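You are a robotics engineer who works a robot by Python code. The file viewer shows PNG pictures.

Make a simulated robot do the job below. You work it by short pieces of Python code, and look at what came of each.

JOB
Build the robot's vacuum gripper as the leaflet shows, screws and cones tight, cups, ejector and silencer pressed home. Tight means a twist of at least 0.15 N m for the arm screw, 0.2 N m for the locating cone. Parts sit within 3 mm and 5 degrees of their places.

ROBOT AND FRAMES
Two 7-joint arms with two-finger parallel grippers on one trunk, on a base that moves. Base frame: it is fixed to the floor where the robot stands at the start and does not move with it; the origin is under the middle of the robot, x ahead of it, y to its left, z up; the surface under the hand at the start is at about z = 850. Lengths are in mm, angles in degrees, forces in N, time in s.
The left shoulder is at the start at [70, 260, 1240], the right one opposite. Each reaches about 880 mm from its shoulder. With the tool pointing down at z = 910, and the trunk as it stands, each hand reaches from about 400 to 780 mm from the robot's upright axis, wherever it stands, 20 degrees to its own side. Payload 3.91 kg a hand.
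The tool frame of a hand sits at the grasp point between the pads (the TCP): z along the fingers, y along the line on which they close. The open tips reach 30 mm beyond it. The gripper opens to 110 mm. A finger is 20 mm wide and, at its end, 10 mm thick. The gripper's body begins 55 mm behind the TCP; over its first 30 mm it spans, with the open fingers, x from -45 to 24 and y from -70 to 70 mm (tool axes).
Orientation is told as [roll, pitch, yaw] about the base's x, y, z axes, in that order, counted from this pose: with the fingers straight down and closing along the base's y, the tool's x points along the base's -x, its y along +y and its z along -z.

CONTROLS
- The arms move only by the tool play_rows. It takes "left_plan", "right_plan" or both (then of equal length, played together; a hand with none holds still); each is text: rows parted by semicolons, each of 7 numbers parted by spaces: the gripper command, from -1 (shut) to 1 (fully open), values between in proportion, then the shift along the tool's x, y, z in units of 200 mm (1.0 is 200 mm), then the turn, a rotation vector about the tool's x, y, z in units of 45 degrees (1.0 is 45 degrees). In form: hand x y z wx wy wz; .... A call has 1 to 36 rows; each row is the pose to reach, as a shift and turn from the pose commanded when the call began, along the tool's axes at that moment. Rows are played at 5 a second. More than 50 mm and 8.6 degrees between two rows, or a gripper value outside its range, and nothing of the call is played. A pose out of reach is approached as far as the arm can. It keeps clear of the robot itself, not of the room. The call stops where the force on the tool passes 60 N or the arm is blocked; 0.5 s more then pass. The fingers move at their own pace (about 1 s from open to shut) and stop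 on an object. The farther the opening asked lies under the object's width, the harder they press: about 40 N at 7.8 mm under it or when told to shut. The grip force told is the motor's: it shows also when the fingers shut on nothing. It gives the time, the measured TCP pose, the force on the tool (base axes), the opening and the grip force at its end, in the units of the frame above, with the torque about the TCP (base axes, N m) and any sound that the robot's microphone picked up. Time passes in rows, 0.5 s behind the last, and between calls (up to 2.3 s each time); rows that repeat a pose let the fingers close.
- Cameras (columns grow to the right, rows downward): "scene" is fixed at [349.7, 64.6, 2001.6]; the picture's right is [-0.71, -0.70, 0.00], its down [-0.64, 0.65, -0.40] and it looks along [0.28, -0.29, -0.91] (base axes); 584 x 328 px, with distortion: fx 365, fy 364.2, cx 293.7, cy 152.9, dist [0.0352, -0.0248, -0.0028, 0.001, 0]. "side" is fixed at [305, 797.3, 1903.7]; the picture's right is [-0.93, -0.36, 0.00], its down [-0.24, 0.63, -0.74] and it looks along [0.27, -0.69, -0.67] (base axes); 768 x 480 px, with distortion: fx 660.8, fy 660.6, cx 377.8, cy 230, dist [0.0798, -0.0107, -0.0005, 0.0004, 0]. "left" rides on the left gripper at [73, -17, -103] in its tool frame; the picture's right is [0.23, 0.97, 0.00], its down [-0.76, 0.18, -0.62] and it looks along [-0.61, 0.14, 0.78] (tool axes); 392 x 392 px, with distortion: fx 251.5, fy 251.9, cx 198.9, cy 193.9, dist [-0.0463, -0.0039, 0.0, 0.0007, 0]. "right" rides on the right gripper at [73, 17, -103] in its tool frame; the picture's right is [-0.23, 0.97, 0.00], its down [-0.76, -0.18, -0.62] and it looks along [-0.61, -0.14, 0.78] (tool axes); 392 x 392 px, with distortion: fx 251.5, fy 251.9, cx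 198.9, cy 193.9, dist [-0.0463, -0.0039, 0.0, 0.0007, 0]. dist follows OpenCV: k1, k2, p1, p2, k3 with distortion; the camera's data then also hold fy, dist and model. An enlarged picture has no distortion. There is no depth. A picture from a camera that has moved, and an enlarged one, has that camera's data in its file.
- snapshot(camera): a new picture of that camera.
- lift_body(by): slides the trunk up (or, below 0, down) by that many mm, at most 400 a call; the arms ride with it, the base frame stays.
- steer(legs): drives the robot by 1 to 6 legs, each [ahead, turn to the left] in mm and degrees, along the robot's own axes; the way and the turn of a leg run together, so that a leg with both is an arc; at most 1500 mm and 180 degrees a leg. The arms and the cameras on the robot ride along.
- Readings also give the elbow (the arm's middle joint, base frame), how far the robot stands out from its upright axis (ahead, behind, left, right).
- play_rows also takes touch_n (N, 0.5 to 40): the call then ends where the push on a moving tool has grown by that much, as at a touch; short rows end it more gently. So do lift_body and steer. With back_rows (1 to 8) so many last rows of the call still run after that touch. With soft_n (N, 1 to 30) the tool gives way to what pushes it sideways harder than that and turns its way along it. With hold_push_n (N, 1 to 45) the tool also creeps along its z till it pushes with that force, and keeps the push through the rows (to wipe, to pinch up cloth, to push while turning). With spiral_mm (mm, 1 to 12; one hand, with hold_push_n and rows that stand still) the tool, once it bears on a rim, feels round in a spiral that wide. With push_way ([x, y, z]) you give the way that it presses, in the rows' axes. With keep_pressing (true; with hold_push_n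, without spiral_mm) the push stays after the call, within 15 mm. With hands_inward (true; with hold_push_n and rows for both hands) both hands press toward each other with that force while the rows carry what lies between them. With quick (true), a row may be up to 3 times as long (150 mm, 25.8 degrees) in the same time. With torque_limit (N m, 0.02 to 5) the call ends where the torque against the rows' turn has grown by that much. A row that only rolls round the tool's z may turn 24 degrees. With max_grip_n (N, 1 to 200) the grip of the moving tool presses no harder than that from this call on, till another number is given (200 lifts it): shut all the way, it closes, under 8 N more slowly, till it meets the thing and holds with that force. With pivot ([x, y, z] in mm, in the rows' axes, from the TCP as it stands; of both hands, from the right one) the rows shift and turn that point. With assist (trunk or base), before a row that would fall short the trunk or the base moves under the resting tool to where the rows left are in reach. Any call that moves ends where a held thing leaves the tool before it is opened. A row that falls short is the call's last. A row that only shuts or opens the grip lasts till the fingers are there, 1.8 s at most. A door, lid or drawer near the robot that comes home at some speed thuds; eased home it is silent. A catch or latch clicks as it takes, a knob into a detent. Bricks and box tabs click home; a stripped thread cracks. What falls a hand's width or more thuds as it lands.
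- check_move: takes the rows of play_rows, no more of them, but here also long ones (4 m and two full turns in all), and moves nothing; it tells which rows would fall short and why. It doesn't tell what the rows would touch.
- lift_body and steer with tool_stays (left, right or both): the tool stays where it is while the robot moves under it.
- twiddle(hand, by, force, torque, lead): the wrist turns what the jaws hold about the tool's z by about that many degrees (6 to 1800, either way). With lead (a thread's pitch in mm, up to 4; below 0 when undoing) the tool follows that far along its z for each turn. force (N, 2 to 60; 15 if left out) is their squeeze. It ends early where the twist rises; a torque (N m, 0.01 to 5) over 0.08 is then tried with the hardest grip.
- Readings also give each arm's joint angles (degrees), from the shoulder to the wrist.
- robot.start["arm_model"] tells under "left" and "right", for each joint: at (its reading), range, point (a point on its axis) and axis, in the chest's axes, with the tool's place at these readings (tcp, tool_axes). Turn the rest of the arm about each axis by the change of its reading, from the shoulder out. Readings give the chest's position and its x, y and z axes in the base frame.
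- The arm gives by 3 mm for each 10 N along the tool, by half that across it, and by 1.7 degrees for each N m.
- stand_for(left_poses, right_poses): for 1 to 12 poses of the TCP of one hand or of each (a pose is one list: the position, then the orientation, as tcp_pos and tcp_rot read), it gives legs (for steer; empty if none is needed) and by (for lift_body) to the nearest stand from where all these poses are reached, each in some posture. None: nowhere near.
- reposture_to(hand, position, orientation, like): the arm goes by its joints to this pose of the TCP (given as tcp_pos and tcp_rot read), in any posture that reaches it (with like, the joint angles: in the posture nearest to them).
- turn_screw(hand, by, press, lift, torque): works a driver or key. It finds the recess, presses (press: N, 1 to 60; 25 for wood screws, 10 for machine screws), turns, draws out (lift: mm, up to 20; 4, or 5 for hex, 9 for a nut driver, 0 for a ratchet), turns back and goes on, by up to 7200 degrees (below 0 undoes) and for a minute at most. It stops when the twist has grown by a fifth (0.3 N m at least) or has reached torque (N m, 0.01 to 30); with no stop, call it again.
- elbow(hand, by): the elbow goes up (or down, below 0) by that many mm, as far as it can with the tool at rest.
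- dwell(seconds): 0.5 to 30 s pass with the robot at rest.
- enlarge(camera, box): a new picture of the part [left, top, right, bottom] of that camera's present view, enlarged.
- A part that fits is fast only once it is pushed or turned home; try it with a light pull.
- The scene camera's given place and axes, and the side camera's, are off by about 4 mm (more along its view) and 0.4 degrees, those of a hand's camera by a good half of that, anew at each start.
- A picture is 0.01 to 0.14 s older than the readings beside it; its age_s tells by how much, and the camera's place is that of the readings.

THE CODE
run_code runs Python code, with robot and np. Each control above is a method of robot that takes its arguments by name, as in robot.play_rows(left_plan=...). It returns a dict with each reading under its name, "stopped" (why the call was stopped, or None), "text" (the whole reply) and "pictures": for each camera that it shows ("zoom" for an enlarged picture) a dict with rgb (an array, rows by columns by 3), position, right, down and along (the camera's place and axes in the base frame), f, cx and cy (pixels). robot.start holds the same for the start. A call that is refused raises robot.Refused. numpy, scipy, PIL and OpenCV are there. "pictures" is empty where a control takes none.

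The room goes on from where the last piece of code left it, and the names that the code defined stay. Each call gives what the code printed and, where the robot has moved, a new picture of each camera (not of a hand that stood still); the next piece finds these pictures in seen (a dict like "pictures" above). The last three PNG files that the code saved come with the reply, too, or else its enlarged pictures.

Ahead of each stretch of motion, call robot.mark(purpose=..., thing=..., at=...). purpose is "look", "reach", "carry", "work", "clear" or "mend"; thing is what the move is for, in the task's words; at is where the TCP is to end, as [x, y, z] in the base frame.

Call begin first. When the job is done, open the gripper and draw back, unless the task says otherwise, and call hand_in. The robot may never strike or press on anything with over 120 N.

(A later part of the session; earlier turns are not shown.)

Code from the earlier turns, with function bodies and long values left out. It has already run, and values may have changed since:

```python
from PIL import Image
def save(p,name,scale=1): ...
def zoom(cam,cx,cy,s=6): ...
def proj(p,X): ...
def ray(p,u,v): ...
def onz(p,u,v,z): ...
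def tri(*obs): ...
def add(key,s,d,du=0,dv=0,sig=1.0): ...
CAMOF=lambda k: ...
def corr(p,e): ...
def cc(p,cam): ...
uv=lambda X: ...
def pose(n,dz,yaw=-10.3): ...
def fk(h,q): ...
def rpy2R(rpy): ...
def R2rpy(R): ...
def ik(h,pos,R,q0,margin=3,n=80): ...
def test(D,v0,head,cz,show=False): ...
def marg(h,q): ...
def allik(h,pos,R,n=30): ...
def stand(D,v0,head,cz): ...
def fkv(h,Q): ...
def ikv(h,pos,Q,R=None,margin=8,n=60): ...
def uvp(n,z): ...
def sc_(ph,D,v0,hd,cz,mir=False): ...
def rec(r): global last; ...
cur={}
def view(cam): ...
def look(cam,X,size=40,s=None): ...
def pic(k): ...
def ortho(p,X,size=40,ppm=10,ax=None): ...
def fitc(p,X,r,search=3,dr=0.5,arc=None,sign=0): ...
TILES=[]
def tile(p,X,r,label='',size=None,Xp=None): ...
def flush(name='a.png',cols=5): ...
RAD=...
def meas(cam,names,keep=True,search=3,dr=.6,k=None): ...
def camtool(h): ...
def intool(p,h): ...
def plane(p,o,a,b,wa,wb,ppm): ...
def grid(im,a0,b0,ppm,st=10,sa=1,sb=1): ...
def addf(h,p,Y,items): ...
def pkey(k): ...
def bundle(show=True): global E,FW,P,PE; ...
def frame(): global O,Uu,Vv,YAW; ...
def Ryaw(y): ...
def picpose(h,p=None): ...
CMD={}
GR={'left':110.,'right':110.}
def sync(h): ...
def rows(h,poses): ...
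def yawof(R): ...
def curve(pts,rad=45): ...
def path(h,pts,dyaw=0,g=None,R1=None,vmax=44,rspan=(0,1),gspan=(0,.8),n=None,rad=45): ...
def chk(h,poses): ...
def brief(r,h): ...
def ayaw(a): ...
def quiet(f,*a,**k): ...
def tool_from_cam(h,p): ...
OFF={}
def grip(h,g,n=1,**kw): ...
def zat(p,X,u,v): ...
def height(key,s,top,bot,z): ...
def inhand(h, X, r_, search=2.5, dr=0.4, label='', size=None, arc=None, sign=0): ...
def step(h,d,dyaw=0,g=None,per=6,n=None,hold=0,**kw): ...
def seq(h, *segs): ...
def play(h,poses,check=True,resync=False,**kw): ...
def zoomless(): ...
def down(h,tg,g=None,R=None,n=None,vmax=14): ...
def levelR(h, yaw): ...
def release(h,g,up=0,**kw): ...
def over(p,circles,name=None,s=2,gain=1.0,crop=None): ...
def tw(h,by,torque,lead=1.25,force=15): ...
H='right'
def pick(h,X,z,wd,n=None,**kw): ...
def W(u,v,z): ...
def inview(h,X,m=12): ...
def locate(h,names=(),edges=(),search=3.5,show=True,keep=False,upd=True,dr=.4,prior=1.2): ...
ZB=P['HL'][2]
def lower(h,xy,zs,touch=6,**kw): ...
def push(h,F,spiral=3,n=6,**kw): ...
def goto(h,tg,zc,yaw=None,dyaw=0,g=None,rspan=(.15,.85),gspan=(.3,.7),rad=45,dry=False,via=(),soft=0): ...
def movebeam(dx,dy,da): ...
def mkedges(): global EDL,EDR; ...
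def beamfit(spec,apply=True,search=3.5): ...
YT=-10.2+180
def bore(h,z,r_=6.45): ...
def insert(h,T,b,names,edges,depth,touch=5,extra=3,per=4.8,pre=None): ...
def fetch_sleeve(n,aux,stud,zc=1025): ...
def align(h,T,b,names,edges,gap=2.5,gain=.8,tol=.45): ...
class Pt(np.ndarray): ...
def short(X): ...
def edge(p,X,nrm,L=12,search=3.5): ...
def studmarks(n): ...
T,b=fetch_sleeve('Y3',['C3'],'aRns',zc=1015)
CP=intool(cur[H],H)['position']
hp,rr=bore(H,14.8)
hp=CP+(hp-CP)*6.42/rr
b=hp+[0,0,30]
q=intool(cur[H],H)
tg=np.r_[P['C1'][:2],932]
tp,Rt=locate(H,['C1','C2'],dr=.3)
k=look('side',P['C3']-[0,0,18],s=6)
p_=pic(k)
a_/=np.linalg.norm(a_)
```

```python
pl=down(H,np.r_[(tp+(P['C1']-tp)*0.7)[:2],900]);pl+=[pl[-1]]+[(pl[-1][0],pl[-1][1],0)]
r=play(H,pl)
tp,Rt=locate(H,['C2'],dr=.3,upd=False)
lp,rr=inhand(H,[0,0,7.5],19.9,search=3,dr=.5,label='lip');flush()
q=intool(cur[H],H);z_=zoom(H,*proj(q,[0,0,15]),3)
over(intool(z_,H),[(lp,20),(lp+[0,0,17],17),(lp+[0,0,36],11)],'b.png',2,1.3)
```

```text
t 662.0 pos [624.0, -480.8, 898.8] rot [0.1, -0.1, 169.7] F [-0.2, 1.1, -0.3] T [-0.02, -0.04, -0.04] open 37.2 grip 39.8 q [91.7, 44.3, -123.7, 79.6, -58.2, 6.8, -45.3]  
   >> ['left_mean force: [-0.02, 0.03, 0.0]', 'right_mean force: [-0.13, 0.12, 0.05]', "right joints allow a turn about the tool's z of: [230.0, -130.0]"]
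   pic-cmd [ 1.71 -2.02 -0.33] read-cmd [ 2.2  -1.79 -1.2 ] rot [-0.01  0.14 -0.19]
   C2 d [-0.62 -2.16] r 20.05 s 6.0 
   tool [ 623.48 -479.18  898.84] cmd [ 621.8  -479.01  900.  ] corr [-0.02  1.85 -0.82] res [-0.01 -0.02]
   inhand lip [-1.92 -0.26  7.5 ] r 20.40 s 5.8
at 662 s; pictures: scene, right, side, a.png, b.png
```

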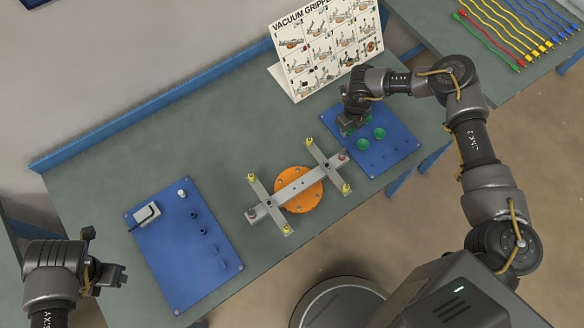

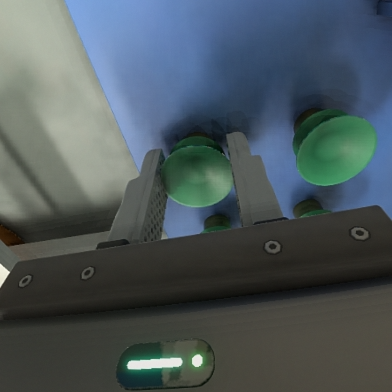

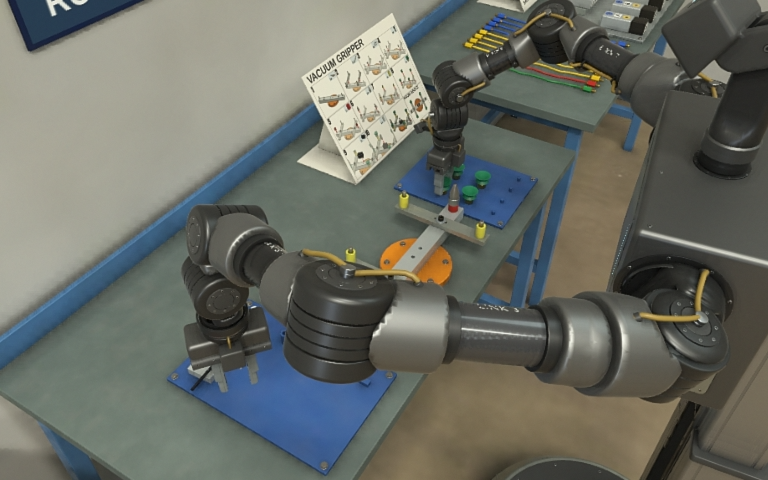

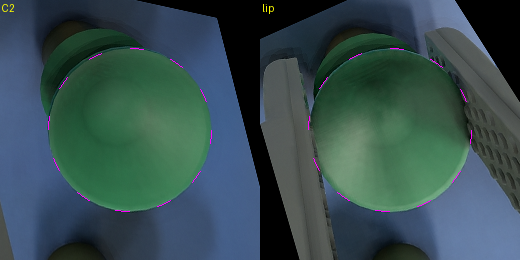

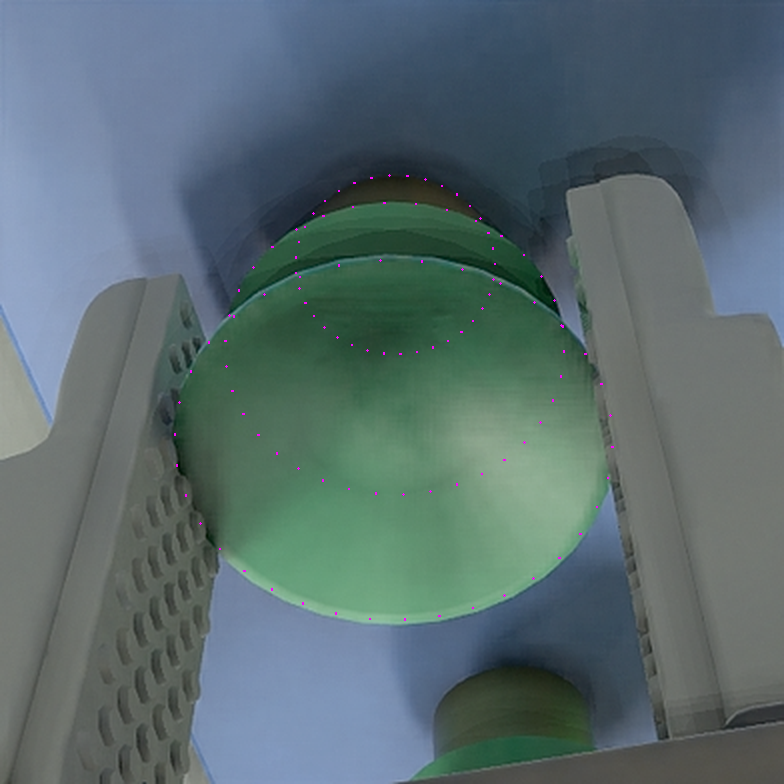

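```python
def cup_inhand(h,z=6.0):
    X,rr=inhand(h,[0,0,z],20.0,search=3,dr=.6,label='lip');X=CP+(X-CP)*20.0/rr
    X,rr=inhand(h,X,20.0,search=1,dr=.3,label='lip');X=CP+(X-CP)*20.0/rr;print('   lip at',X);return X
def cup_view(T,lp,tp,Rt):
    q=intool(cur[H],H);z_=zoom(H,*proj(q,[0,0,35]),2.8)
    over(intool(z_,H),[(lp,20),(lp+[0,0,17],17),(lp+[0,0,36],11),(Rt.T@(np.r_[T[:2],ZB+12]-tp),10),(Rt.T@(np.r_[T[:2],ZB+42]-tp),10)],'b.png',2,1.3)
lp=cup_inhand(H,5.5);TILES.clear();CMD[H]=(CMD[H][0]+[1.0,0,-0.8],CMD[H][1])
beamfit({'scene':['EL','ER','hL'],'side':['EL','ER','hR']},apply=False);TILES.clear()
y1=YAW+180;T=P['aLfs'];b=lp+[0,0,36];tg=T-Ryaw(y1)@np.r_[b[:2],0];tg[2]=T[2]+b[2]+8
robot.mark(purpose='carry',thing='cup',at=[float(tg[0]),float(tg[1]),981])
r=goto(H,tg,1045,yaw=y1)
tp,Rt=locate(H,[],studmarks('aLfs'));lp=cup_inhand(H,lp[2]);flush();b=lp+[0,0,36];print(T-(tp+Rt@b))
cup_view(T,lp,tp,Rt)
view('side');k=look('side',T+[0,0,15],s=6);over(pic(k),[(tp+Rt@b,11),(T,3.5)],'c.png',3,1.3,crop=(852,400,1452,1000))
```

```text
inhand lip [-0.58  0.01  5.5 ] r 20.10 s 6.0
   inhand lip [-0.22  0.09  4.94] r 20.01 s 5.9
   lip at [-0.18  0.1   4.88]
beam moved [-0.03  0.02] deg 0.01 res [ 0.07 -0.14  0.06 -0.19 -0.14  0.03  0.06 -0.03  0.03 -0.03 -0.08  0.35]
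t 666.0 pos [720.8, -121.0, 1002.8] rot [0.2, -0.2, 169.2] F [0.1, 0.4, 0.1] T [-0.04, -0.01, 0.02] open 37.2 grip 38.9 q [98.4, -3.3, -121.0, 56.0, -67.9, 24.3, -19.9]  
   >> ["right joints allow a turn about the tool's z of: [200.0, -170.0]"]
   pic-cmd [ 0.15 -3.16  1.41] read-cmd [ 0.73 -2.63  2.19] rot [-0.05  0.37  0.28]
   edge [108. 125. 909.] d -1.36 s 157
   edge [108.  95. 909.] d -1.28 s 144
   edge [115. 110. 909.] d -0.20 s 103
   tool [ 720.65 -120.26 1001.97] cmd [ 720.07 -118.37 1000.61] corr [ 0.43  1.26 -0.05] res [-0.04  0.04 -0.01]
   inhand lip [-0.17  0.21  4.88] r 19.98 s 6.7
   inhand lip [-0.25  0.19  4.98] r 20.00 s 6.5
   lip at [-0.25  0.18  5.  ]
[-0.23  2.   -9.25]
at 666 s; pictures: scene, right, side, a.png, b.png, c.png
```

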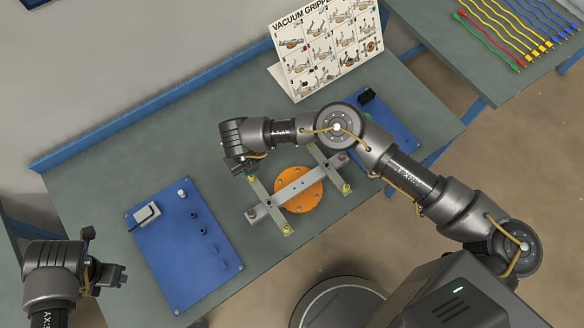

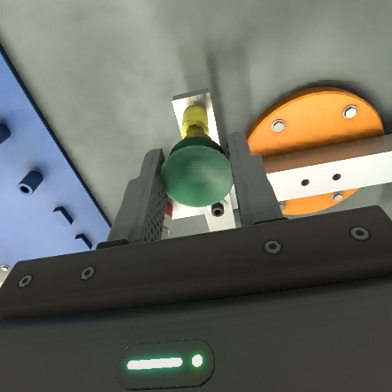

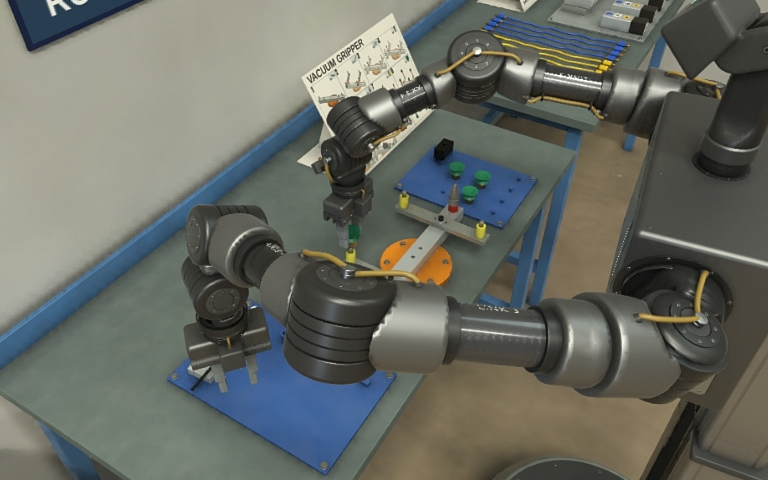

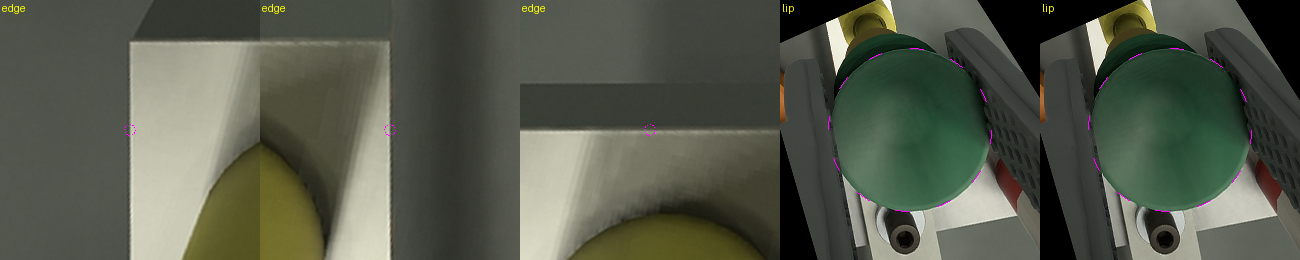

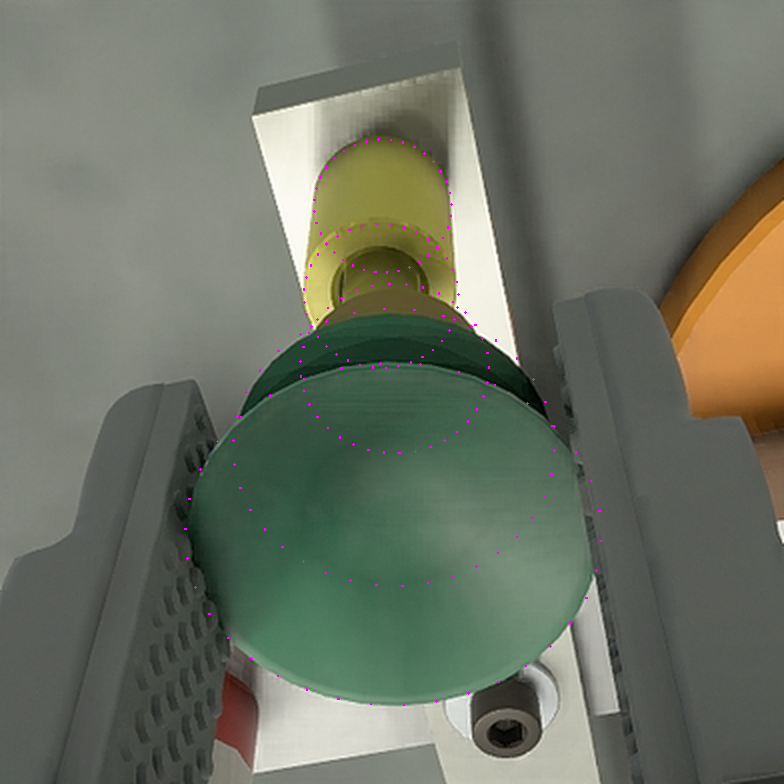

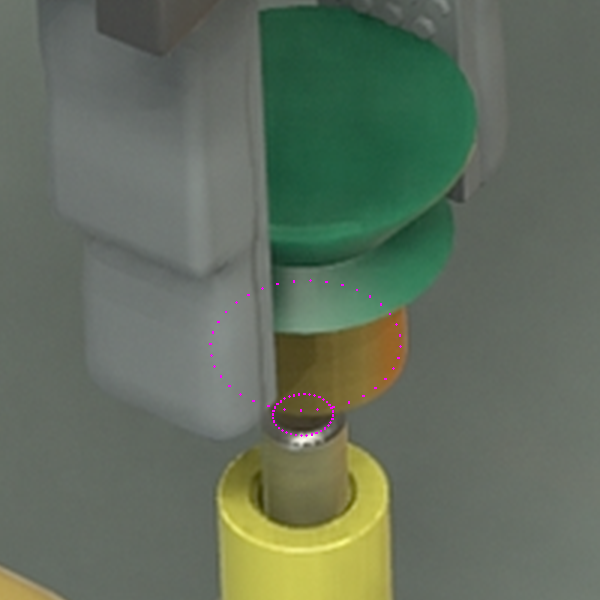

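```python
b=b+[-0.3,0,0]
tp,Rt,d=align(H,T,b,[],studmarks('aLfs'),gap=2.4)
g_=0.85 if np.linalg.norm(d[:2])>0.35 else 0;z0=CMD[H][0][2];zend=T[2]-12.4+b[2]
r=lower(H,CMD[H][0]+d*g_,[z0-.4,z0-1.3]+list(np.linspace(z0-3.4,zend-2,7)),touch=5)
tp,Rt=quiet(locate,H,[],studmarks('aLfs'),upd=False);lp=cup_inhand(H,lp[2]);TILES.clear();print(T-(tp+Rt@(lp+[0,0,36])))
cup_view(T,lp,tp,Rt)
view('side');k=look('side',T+[0,0,0],s=6);over(pic(k),[(T-[0,0,12.4],10)],'c.png',3,1.3,crop=(852,400,1452,1000))
```

```text
offset [-0.05  2.01 -9.64]
t 666.9 pos [719.0, -120.0, 996.8] rot [0.2, -0.2, 169.2] F [-0.6, 0.6, -0.3] T [0.0, 0.03, -0.04] open 37.2 grip 39.5 q [97.7, -3.8, -121.2, 55.4, -67.5, 24.0, -19.9]  
   >> ["right joints allow a turn about the tool's z of: [200.0, -170.0]"]
   pic-cmd [-0.82 -0.17 -0.08] read-cmd [-1.73 -0.97  1.68] rot [-0.17  0.36  0.34]
  offset [ 0.21 -0.69 -3.05]
t 668.5 pos [720.4, -118.4, 992.2] rot [0.3, -0.2, 169.2] F [1.6, -0.8, -1.2] T [0.0, -0.03, 0.01] open 37.2 grip 38.9 q [97.2, -4.0, -121.5, 54.7, -67.3, 24.0, -20.2] STOP stopped in row 5 (right hand): the force on the tool changed by as much as was asked; the commanded pose now lies on the row's line, as far along as the tool got
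   >> ["right joints allow a turn about the tool's z of: [200.0, -170.0]", "stopped in row 5 (right hand): the force on the tool changed by as much as was asked; the commanded pose now lies on the row's line, as far along as the tool got"]
   now [ 720.67 -118.14  991.84] pic [ 721.59 -119.32  991.48]
   inhand lip [-0.22  0.11  5.  ] r 20.00 s 6.6
   inhand lip [-0.24  0.12  5.01] r 20.00 s 6.5
   lip at [-0.23  0.13  4.98]
[-1.02  0.06  0.88]
at 668 s; pictures: scene, right, side, b.png, c.png
```

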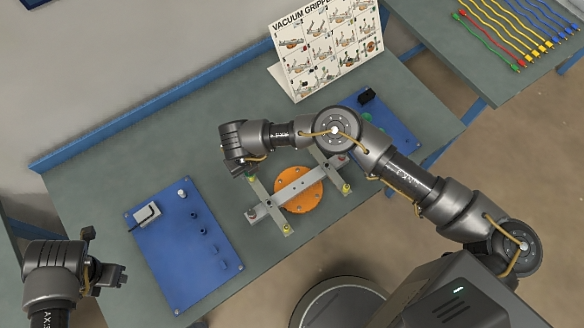

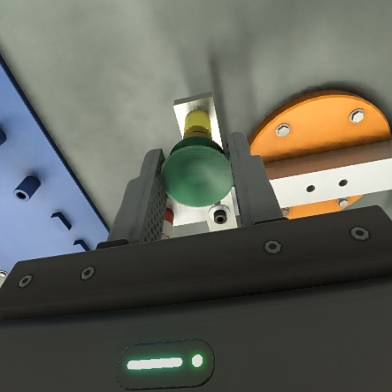

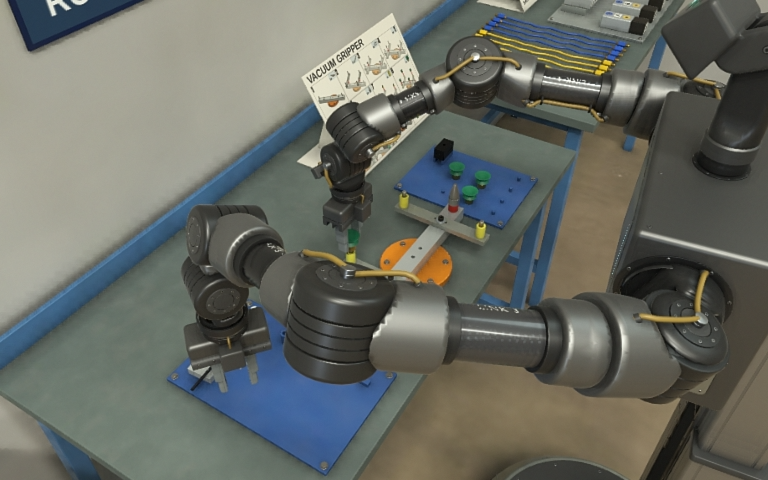

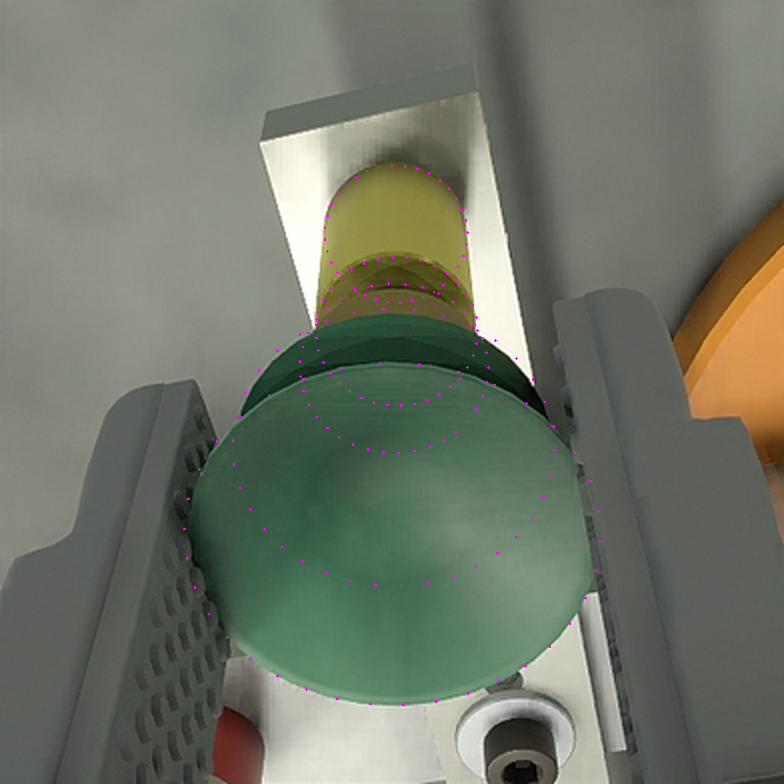

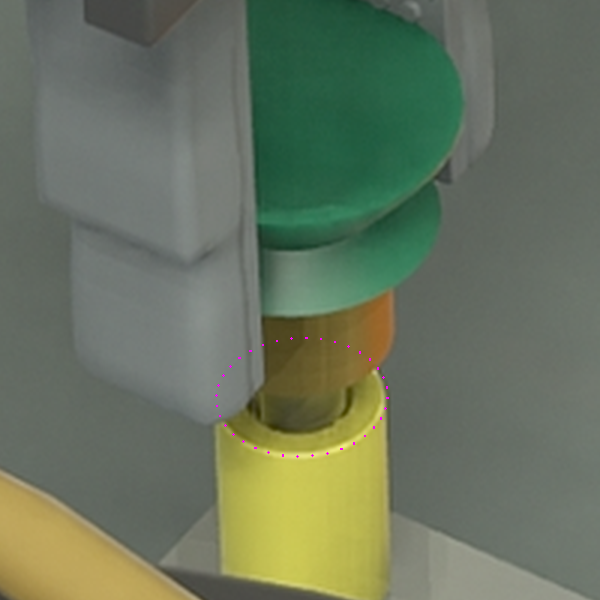

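```python
z0=CMD[H][0][2]
r=lower(H,CMD[H][0]+[-0.8,0.1,0],[z0+.6,z0-.3]+list(np.linspace(z0-2,zend-3,7)),touch=8)
tp,Rt=quiet(locate,H,[],studmarks('aLfs'),upd=False);lp=cup_inhand(H,lp[2]);TILES.clear();print(T-(tp+Rt@(lp+[0,0,36])))
view('side');k=look('side',T+[0,0,0],s=6);over(pic(k),[(T-[0,0,12.4],10)],'c.png',3,1.3,crop=(852,400,1452,1000))
```

```text
t 671.0 pos [721.1, -120.3, 982.5] rot [0.0, -0.1, 169.1] F [2.7, -2.3, 0.5] T [0.06, 0.02, -0.01] open 37.2 grip 39.0 q [96.1, -3.8, -121.5, 54.7, -66.5, 23.0, -20.1] STOP stopped in row 9 (right hand): the force on the tool changed by as much as was asked; the commanded pose now lies on the row's line, as far along as the tool got
   >> ["right joints allow a turn about the tool's z of: [200.0, -170.0]", 'heard: snap', "stopped in row 9 (right hand): the force on the tool changed by as much as was asked; the commanded pose now lies on the row's line, as far along as the tool got"]
   now [ 719.87 -118.04  980.96] pic [ 721.04 -120.34  979.41]
   inhand lip [-0.24  0.14  4.98] r 19.99 s 6.6
   inhand lip [-0.27  0.23  5.03] r 19.99 s 6.6
   lip at [-0.31  0.22  5.09]
[-0.87  0.38 11.61]
at 671 s; pictures: scene, right, side, c.png
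```

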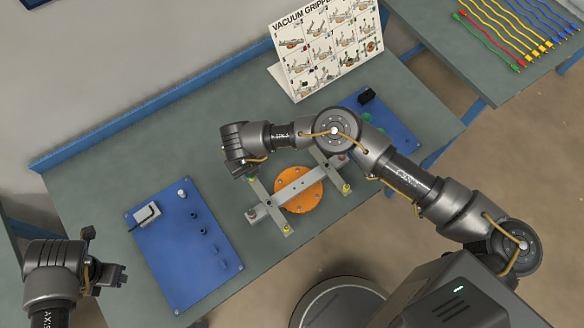

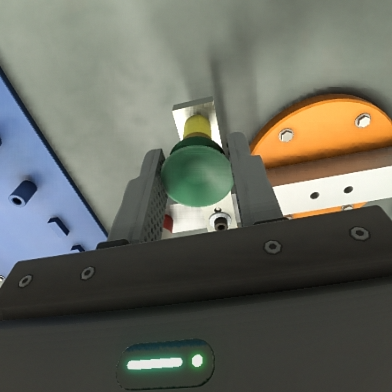

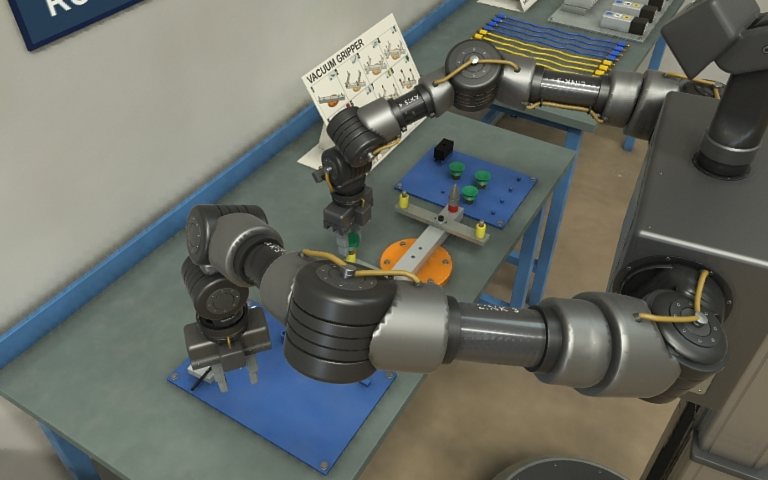

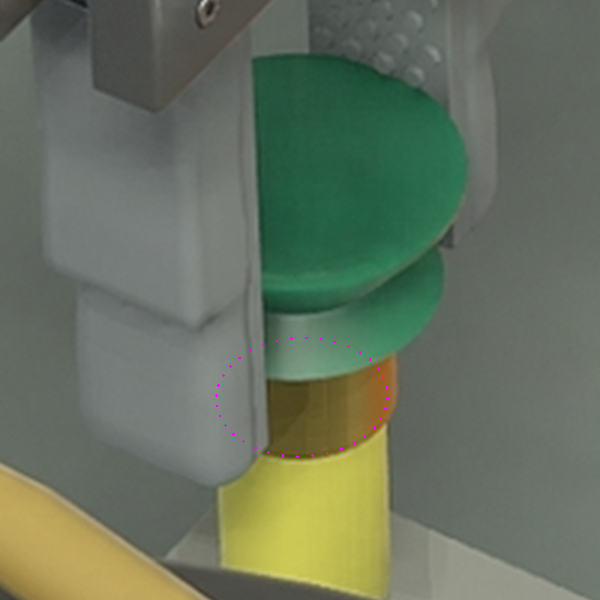

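```python
robot.mark(purpose='work',thing='cup',at=[float(T[0]),float(T[1]),980])
def press(h,F=12,maxd=7):
    p0,Rz=CMD[h];return play(h,[(p0-[0,0,z],Rz,GR[h]) for z in np.arange(1.4,maxd+.1,1.4)],touch_n=F,check=False)
def pull(h,F=4,maxd=4.5):
    p0,Rz=CMD[h];return play(h,[(p0+[0,0,z],Rz,GR[h]) for z in np.arange(1.5,maxd+.1,1.5)],touch_n=F,check=False)
def depth():
    global lp
    tp,Rt=quiet(locate,H,[],studmarks(ST),upd=False);lp=quiet(cup_inhand,H,lp[2]);TILES.clear();print('   depth',T-(tp+Rt@(lp+[0,0,36])),'lip',lp)
ST='aLfs'
r=press(H);depth()
r=pull(H);depth()
view('side');k=look('side',T+[0,0,0],s=6);over(pic(k),[(T-[0,0,12.4],10)],'c.png',3,1.3,crop=(852,400,1452,1000))
```

```text
t 672.8 pos [721.1, -120.2, 982.5] rot [0.0, 0.0, 169.1] F [2.1, -2.4, 0.5] T [0.02, 0.0, 0.02] open 37.2 grip 39.5 q [96.1, -3.8, -121.4, 54.7, -66.6, 22.9, -20.1] STOP stopped in row 5 (right hand): the force on the tool changed by as much as was asked; the commanded pose now lies on the row's line, as far along as the tool got
   >> ["right joints allow a turn about the tool's z of: [200.0, -170.0]", "stopped in row 5 (right hand): the force on the tool changed by as much as was asked; the commanded pose now lies on the row's line, as far along as the tool got"]
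   now [ 719.87 -118.04  980.93] pic [ 721.01 -120.25  979.37]
   depth [-0.88  0.39 11.66] lip [-0.29  0.22  5.03]
t 674.0 pos [720.6, -120.2, 981.9] rot [0.0, -0.1, 169.2] F [-0.3, -1.0, -0.7] T [-0.02, 0.0, 0.04] open 37.2 grip 39.4 q [96.1, -3.8, -121.3, 54.8, -66.6, 22.9, -20.1] STOP stopped in row 3 (right hand): the force on the tool changed by as much as was asked; the commanded pose now lies on the row's line, as far along as the tool got
   >> ["right joints allow a turn about the tool's z of: [200.0, -170.0]", "stopped in row 3 (right hand): the force on the tool changed by as much as was asked; the commanded pose now lies on the row's line, as far along as the tool got"]
   now [ 719.87 -118.04  981.46] pic [ 720.03 -119.63  981.03]
   depth [-1.07  0.44 11.23] lip [-0.21  0.17  4.93]
at 674 s; pictures: scene, side, c.png
```

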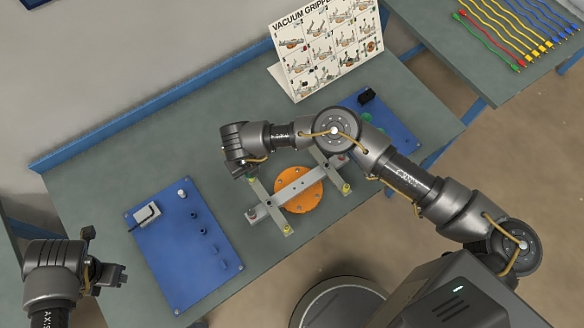

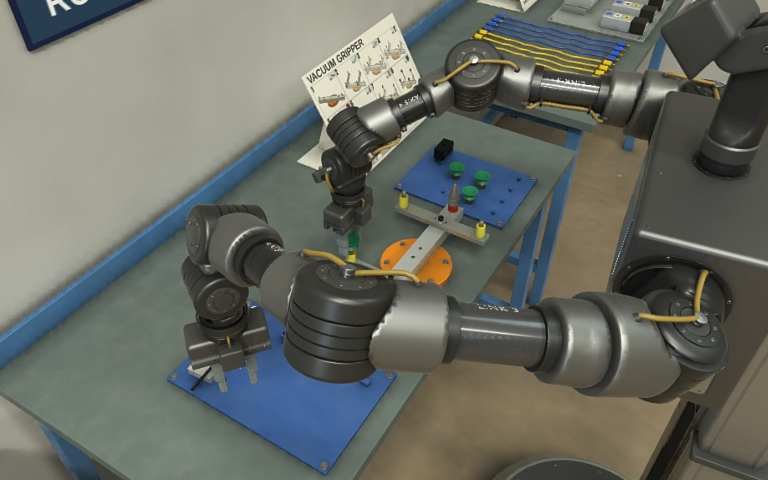

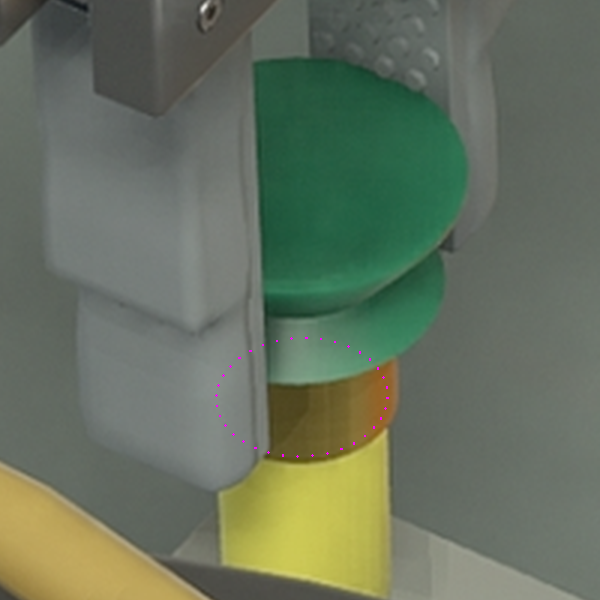

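```python
def fetch_cup(n,aux,stud,zc=1035):
    global lp,ST
    robot.mark(purpose='clear',thing='cup',at=[float(CMD[H][0][0]),float(CMD[H][0][1]),zc])
    grip(H,54)
    tg=np.r_[P[n][:2],932];robot.mark(purpose='reach',thing='cup',at=[float(tg[0]),float(tg[1]),900])
    goto(H,tg,zc,yaw=YT,g=54,rad=35)
    tp,Rt=locate(H,[n]+aux,dr=.3);o=Rt.T@(P[n]-tp);print('  part at',o);assert np.linalg.norm(o[:2])<5.5 and np.linalg.norm(OFF[H])<5
    beamfit({'scene':['EL','ER','hL'],'side':['EL','ER']},apply=False);del TILES[1:]
    pick(H,tp+(P[n]-tp)*0.7,900,40)
    lp=quiet(cup_inhand,H,6);del TILES[2:];print(lp);ST=stud
    y1=YAW+180;T=P[stud];b=lp+[0,0,36];tg=T-Ryaw(y1)@np.r_[b[:2],0];tg[2]=T[2]+b[2]+7.5
    robot.mark(purpose='carry',thing='cup',at=[float(tg[0]),float(tg[1]),981])
    goto(H,tg,1050,yaw=y1)
    tp,Rt=locate(H,[],studmarks(stud));lp=quiet(cup_inhand,H,lp[2]);del TILES[-2:];flush();b=lp+[0,0,36];print(lp,T-(tp+Rt@b))
    cup_view(T,lp,tp,Rt)
    return T,b
T,b=fetch_cup('C2',['C3'],'aRfs',zc=1040)
view('side');k=look('side',T+[0,0,15],s=6);tp=CMD[H][0];over(pic(k),[(tp+CMD[H][1]@b,11),(T-[0,0,12.4],10)],'c.png',3,1.3,crop=(852,400,1452,1000))
```

```text
t 674.7 pos [719.7, -117.5, 982.3] rot [0.0, -0.1, 169.2] F [-0.3, -0.2, -1.3] T [0.0, -0.03, 0.01] open 54.2 grip 0.1 q [96.2, -3.8, -121.3, 54.8, -66.7, 23.0, -20.1]  
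   >> ['left_mean force: [-0.1, -0.21, 0.29]', 'right_mean force: [0.11, -0.66, -0.77]', "right joints allow a turn about the tool's z of: [200.0, -170.0]"]
   pic-cmd [-0.36 -1.04  0.03] read-cmd [-0.17  0.54  0.84] rot [0.08 0.21 0.44]
t 678.8 pos [609.3, -551.2, 934.1] rot [0.0, 0.0, 169.8] F [-0.6, 0.1, 0.3] T [-0.05, -0.01, -0.02] open 54.2 grip 0.1 q [95.4, 51.7, -122.8, 77.0, -62.8, 9.5, -55.7]  
   >> ["right joints allow a turn about the tool's z of: [240.0, -120.0]"]
   pic-cmd [-1.79 -1.7   1.  ] read-cmd [ 0.19 -1.39  2.1 ] rot [0.13 0.02 0.01]
   C2 d [-0.81 -1.91] r 19.95 s 6.0 
   C3 d [-0.5  -1.86] r 19.78 s 5.6 
   tool [ 608.39 -549.79  933.56] cmd [ 609.11 -549.81  932.  ] corr [1.07 1.72 0.56] res [-0.02 -0.07  0.02  0.04]
  part at [ 0.74 -0.01 40.29]
beam moved [-0.1   0.15] deg 0.33 res [ 0.03 -0.11 -0.02 -0.06 -0.01  0.08  0.04  0.02 -0.04  0.07]
t 680.8 pos [608.8, -549.2, 901.2] rot [0.0, 0.1, 169.7] F [0.1, -0.2, 0.7] T [0.01, 0.02, -0.01] open 37.5 grip 39.8 q [90.8, 50.5, -122.6, 74.1, -59.1, 8.9, -56.3]  
   >> ['left_mean force: [0.23, 0.22, -0.29]', 'right_mean force: [0.19, -0.09, 0.3]', "right joints allow a turn about the tool's z of: [240.0, -120.0]"]
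   pic-cmd [-0.08 -2.42 -0.36] read-cmd [-0.09  0.61  1.2 ] rot [ 0.01  0.11 -0.08]
[1.32 0.12 6.01]
t 683.7 pos [676.4, -335.2, 1001.9] rot [0.1, 0.1, 169.2] F [0.1, -0.5, -1.0] T [-0.07, 0.0, 0.0] open 37.5 grip 39.7 q [100.4, 28.9, -116.6, 81.2, -69.9, 12.1, -29.3]  
   >> ["right joints allow a turn about the tool's z of: [200.0, -150.0]"]
   pic-cmd [ 0.45 -0.74 -0.36] read-cmd [ 0.28 -0.25  0.66] rot [-0.06  0.01  0.24]
   edge [108. -96. 909.] d -0.80 s 167
   edge [ 108. -126.  909.] d -0.60 s 120
   edge [ 115. -111.  909.] d 0.48 s 91
   tool [ 676.43 -335.02 1001.61] cmd [ 676.12 -334.95 1001.24] corr [-0.14  0.67  0.72] res [-0.05  0.04 -0.  ]
[1.44 0.09 5.85] [-0.42  0.11 -8.03]
at 684 s; pictures: scene, right, side, a.png, b.png, c.png
```

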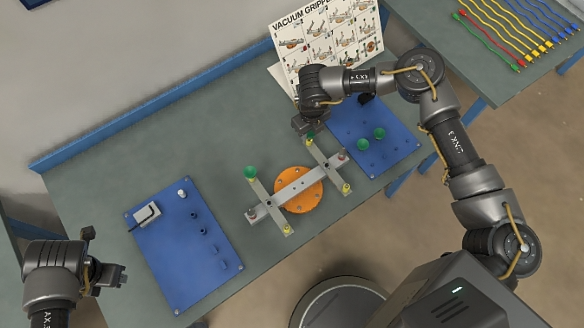

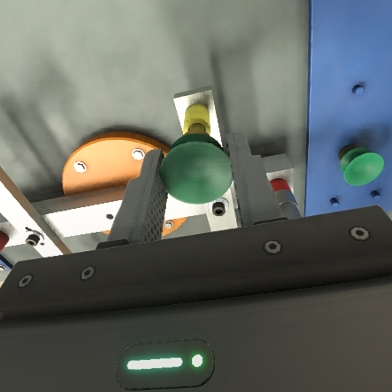

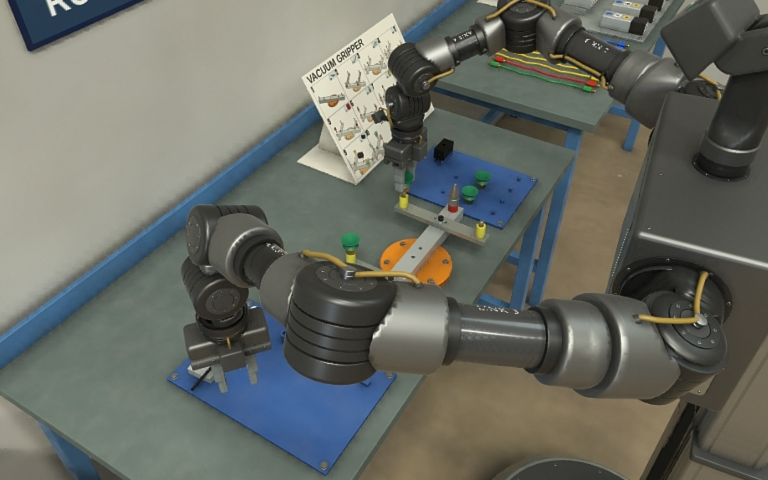

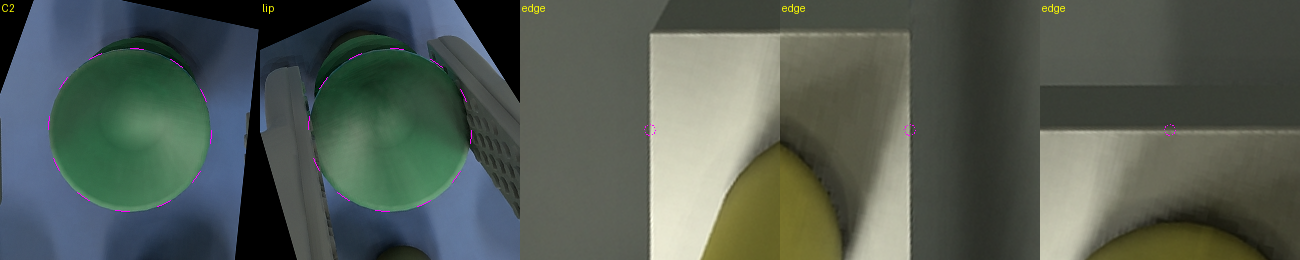

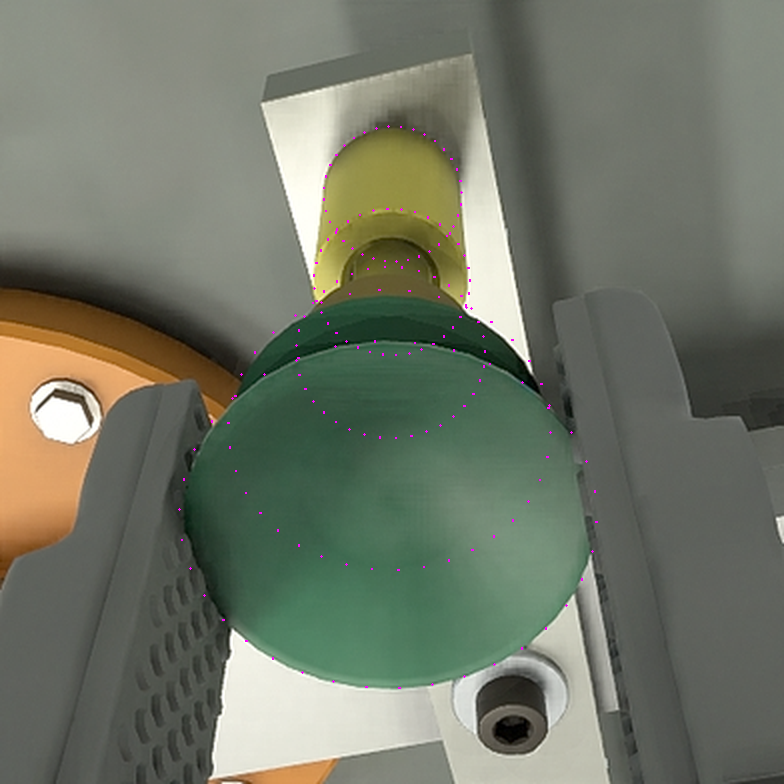

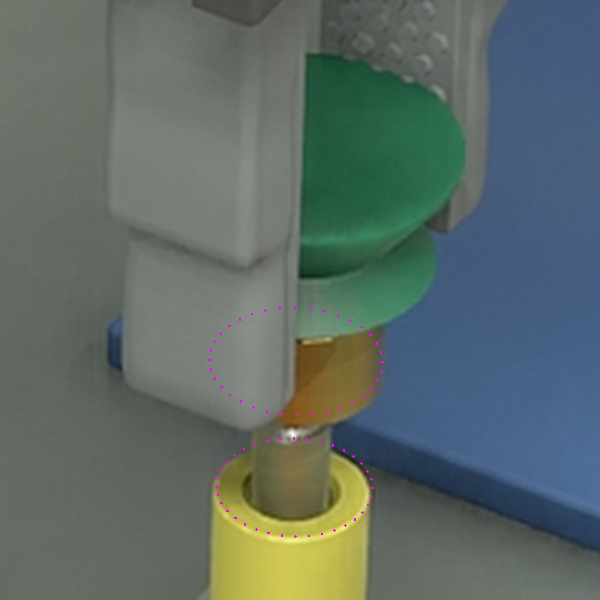

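```python
def seat_cup(T,b,gap=3.2):
    tp,Rt,d=align(H,T,b,[],studmarks(ST),gap=gap)
    zend=T[2]-12.4+b[2]
    for i in range(3):
        g_=0.85 if np.linalg.norm(d[:2])>0.35 else 0;z0=CMD[H][0][2]
        first=[z0-.4,z0-1.3] if i==0 else [z0+.6,z0-.3]
        r=lower(H,CMD[H][0]+d*g_,first+list(np.linspace(z0-3.2,zend-4,7)),touch=8)
        if 'snap' in r['text'] or T[2]-(CMD[H][0][2]+.8-b[2])>7: break
        tp,Rt=quiet(locate,H,[],studmarks(ST),show=False);d=T-(tp+Rt@b);print('  caught; offset',d)
    else: raise RuntimeError('not on')
    robot.mark(purpose='work',thing='cup',at=[float(T[0]),float(T[1]),981])
    r=press(H);r=pull(H);depth()
    return r
b=b+[-0.5,0,0]
r=seat_cup(T,b)
view('side');k=look('side',T+[0,0,0],s=6);over(pic(k),[(T-[0,0,12.4],10)],'c.png',3,1.3,crop=(852,400,1452,1000))
```

```text
offset [ 0.04  0.03 -8.13]
t 684.6 pos [676.7, -335.1, 997.0] rot [0.0, 0.1, 169.2] F [0.0, 0.0, -0.5] T [0.0, 0.01, 0.01] open 37.5 grip 40.4 q [100.5, 28.4, -118.3, 81.1, -68.3, 12.6, -28.9]  
   >> ["right joints allow a turn about the tool's z of: [200.0, -150.0]"]
   pic-cmd [ 1.22  0.22 -1.87] read-cmd [ 0.24 -0.06  0.23] rot [ 0.01 -0.    0.29]
  offset [-0.43  0.27 -2.92]
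t 687.0 pos [676.9, -334.5, 982.1] rot [0.5, 0.1, 169.1] F [2.7, -1.4, 0.8] T [-0.34, 0.0, -0.01] open 37.5 grip 39.9 q [99.0, 28.0, -118.6, 80.3, -67.6, 11.4, -29.0] STOP stopped in row 9 (right hand): the force on the tool changed by as much as was asked; the commanded pose now lies on the row's line, as far along as the tool got
   >> ["right joints allow a turn about the tool's z of: [200.0, -150.0]", 'heard: snap', "stopped in row 9 (right hand): the force on the tool changed by as much as was asked; the commanded pose now lies on the row's line, as far along as the tool got"]
   now [ 676.55 -335.1   981.83] pic [ 677.54 -336.55  981.55]
t 688.8 pos [676.9, -334.4, 982.0] rot [0.6, 0.1, 169.1] F [0.1, -1.1, 0.8] T [-0.03, 0.03, 0.01] open 37.5 grip 39.5 q [98.9, 27.9, -118.5, 80.2, -67.7, 11.3, -29.1] STOP stopped in row 5 (right hand): the force on the tool changed by as much as was asked; the commanded pose now lies on the row's line, as far along as the tool got
   >> ["right joints allow a turn about the tool's z of: [200.0, -150.0]", "stopped in row 5 (right hand): the force on the tool changed by as much as was asked; the commanded pose now lies on the row's line, as far along as the tool got"]
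   now [ 676.55 -335.1   981.74] pic [ 677.56 -336.41  981.49]
t 689.8 pos [676.9, -334.4, 982.1] rot [0.6, 0.1, 169.1] F [0.8, -0.8, -1.3] T [-0.07, -0.05, 0.0] open 37.5 grip 40.0 q [99.0, 28.0, -118.4, 80.5, -67.8, 11.2, -29.0] STOP stopped in row 2 (right hand): the force on the tool changed by as much as was asked; the commanded pose now lies on the row's line, as far along as the tool got
   >> ["right joints allow a turn about the tool's z of: [200.0, -150.0]", "stopped in row 2 (right hand): the force on the tool changed by as much as was asked; the commanded pose now lies on the row's line, as far along as the tool got"]
   now [ 676.55 -335.1   981.8 ] pic [ 677.55 -336.39  981.51]
   depth [-1.19  0.76 11.41] lip [1.48 0.09 5.78]
at 690 s; pictures: scene, right, side, c.png
```

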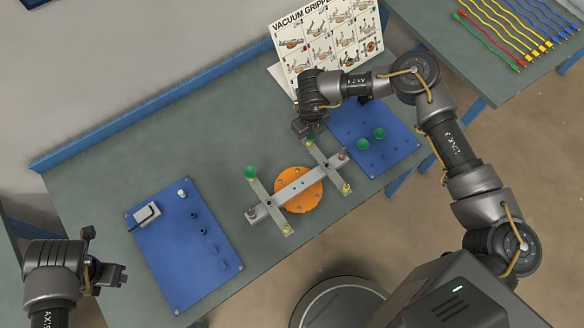

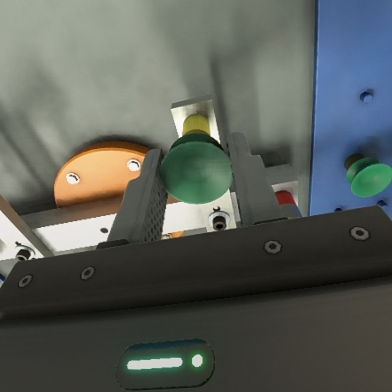

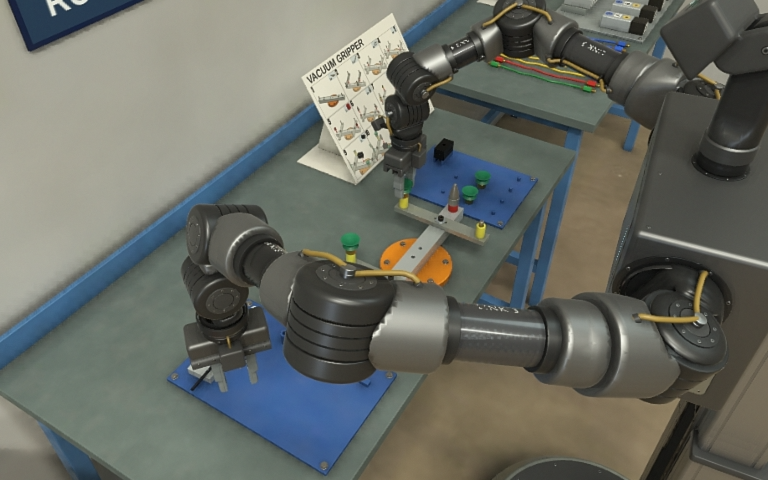

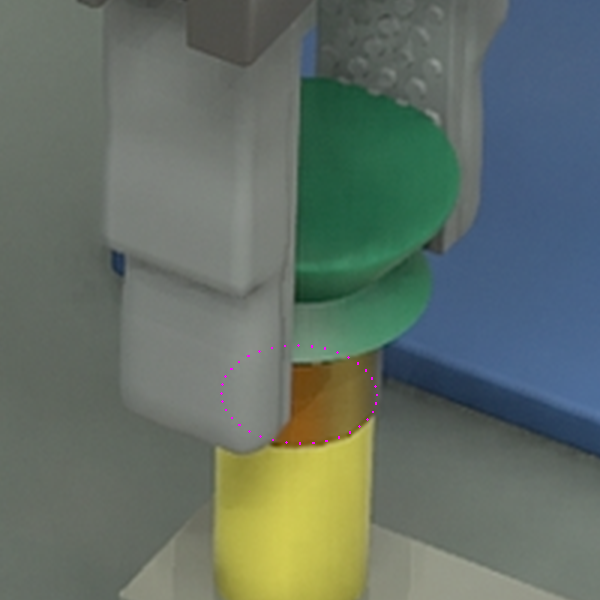

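```python
T,b=fetch_cup('C4',['C3'],'aLns',zc=1040)
```

```text
t 690.7 pos [675.2, -334.4, 983.9] rot [-0.1, 0.1, 169.1] F [-0.2, -0.4, -0.3] T [-0.02, 0.03, 0.02] open 54.6 grip 0.0 q [98.9, 28.5, -118.1, 80.8, -67.5, 11.4, -29.1]  
   >> ['left_mean force: [-0.12, -0.08, 0.19]', 'right_mean force: [0.91, -0.26, -0.16]', "right joints allow a turn about the tool's z of: [200.0, -150.0]"]
   pic-cmd [-0.22  0.7  -0.07] read-cmd [-1.35  0.7   2.1 ] rot [0.12 0.06 0.35]
t 693.2 pos [552.1, -464.3, 934.7] rot [0.1, 0.1, 169.8] F [0.5, 0.1, 0.1] T [0.02, 0.0, -0.01] open 54.6 grip 0.0 q [97.2, 54.1, -121.6, 102.1, -64.0, -1.2, -35.7]  
   >> ["right joints allow a turn about the tool's z of: [210.0, -140.0]"]
   pic-cmd [ 2.26  0.8  -0.4 ] read-cmd [0.44 1.64 2.7 ] rot [-0.02  0.01  0.06]
   C4 d [ 2.42 -1.7 ] r 19.83 s 5.6 
   C3 d [ 2.48 -0.95] r 19.71 s 5.5 
   tool [ 552.27 -463.77  933.08] cmd [ 551.66 -465.94  932.  ] corr [-1.65  1.38  1.48] res [ 0.04 -0.03 -0.03  0.  ]
  part at [-0.21  2.23 39.76]
beam moved [-0.13  0.15] deg 0.30 res [ 0.03 -0.11 -0.03 -0.07 -0.01  0.07  0.03  0.04 -0.03  0.06]
t 695.4 pos [551.6, -467.0, 901.3] rot [0.1, 0.0, 169.8] F [0.8, -0.4, 0.9] T [0.0, 0.01, 0.01] open 37.2 grip 38.9 q [91.6, 52.8, -122.1, 98.1, -59.4, -3.3, -38.2]  
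   >> ['left_mean force: [-0.17, 0.07, -0.18]', 'right_mean force: [0.07, 0.15, -0.29]', "right joints allow a turn about the tool's z of: [210.0, -140.0]"]
   pic-cmd [ 0.66 -2.37 -0.79] read-cmd [-0.24 -1.71  1.3 ] rot [-0.08  0.13  0.06]
[0.5  0.11 5.33]
t 699.5 pos [525.0, -83.1, 1001.6] rot [0.0, 0.0, 168.8] F [-0.3, 0.2, 0.0] T [-0.03, 0.06, 0.0] open 37.2 grip 39.4 q [100.0, 4.3, -109.9, 109.0, -68.7, 3.3, 22.4]  
   >> ["right joints allow a turn about the tool's z of: [150.0, -200.0]"]
   pic-cmd [-0.96 -1.81 -0.31] read-cmd [-1.94 -1.99  1.04] rot [ 0.07  0.   -0.12]
   edge [-84. 125. 909.] d -0.76 s 129
   edge [-84.  95. 909.] d -0.44 s 45
   edge [-115.   98.  909.] d 1.06 s 154
   tool [ 525.57  -82.34 1001.41] cmd [ 526.94  -81.11 1000.56] corr [-0.41  0.57  1.16] res [-0.07  0.07  0.01]
[0.62 0.13 5.17] [ 1.26  1.22 -8.5 ]
at 700 s; pictures: scene, right, side, a.png, b.png
```

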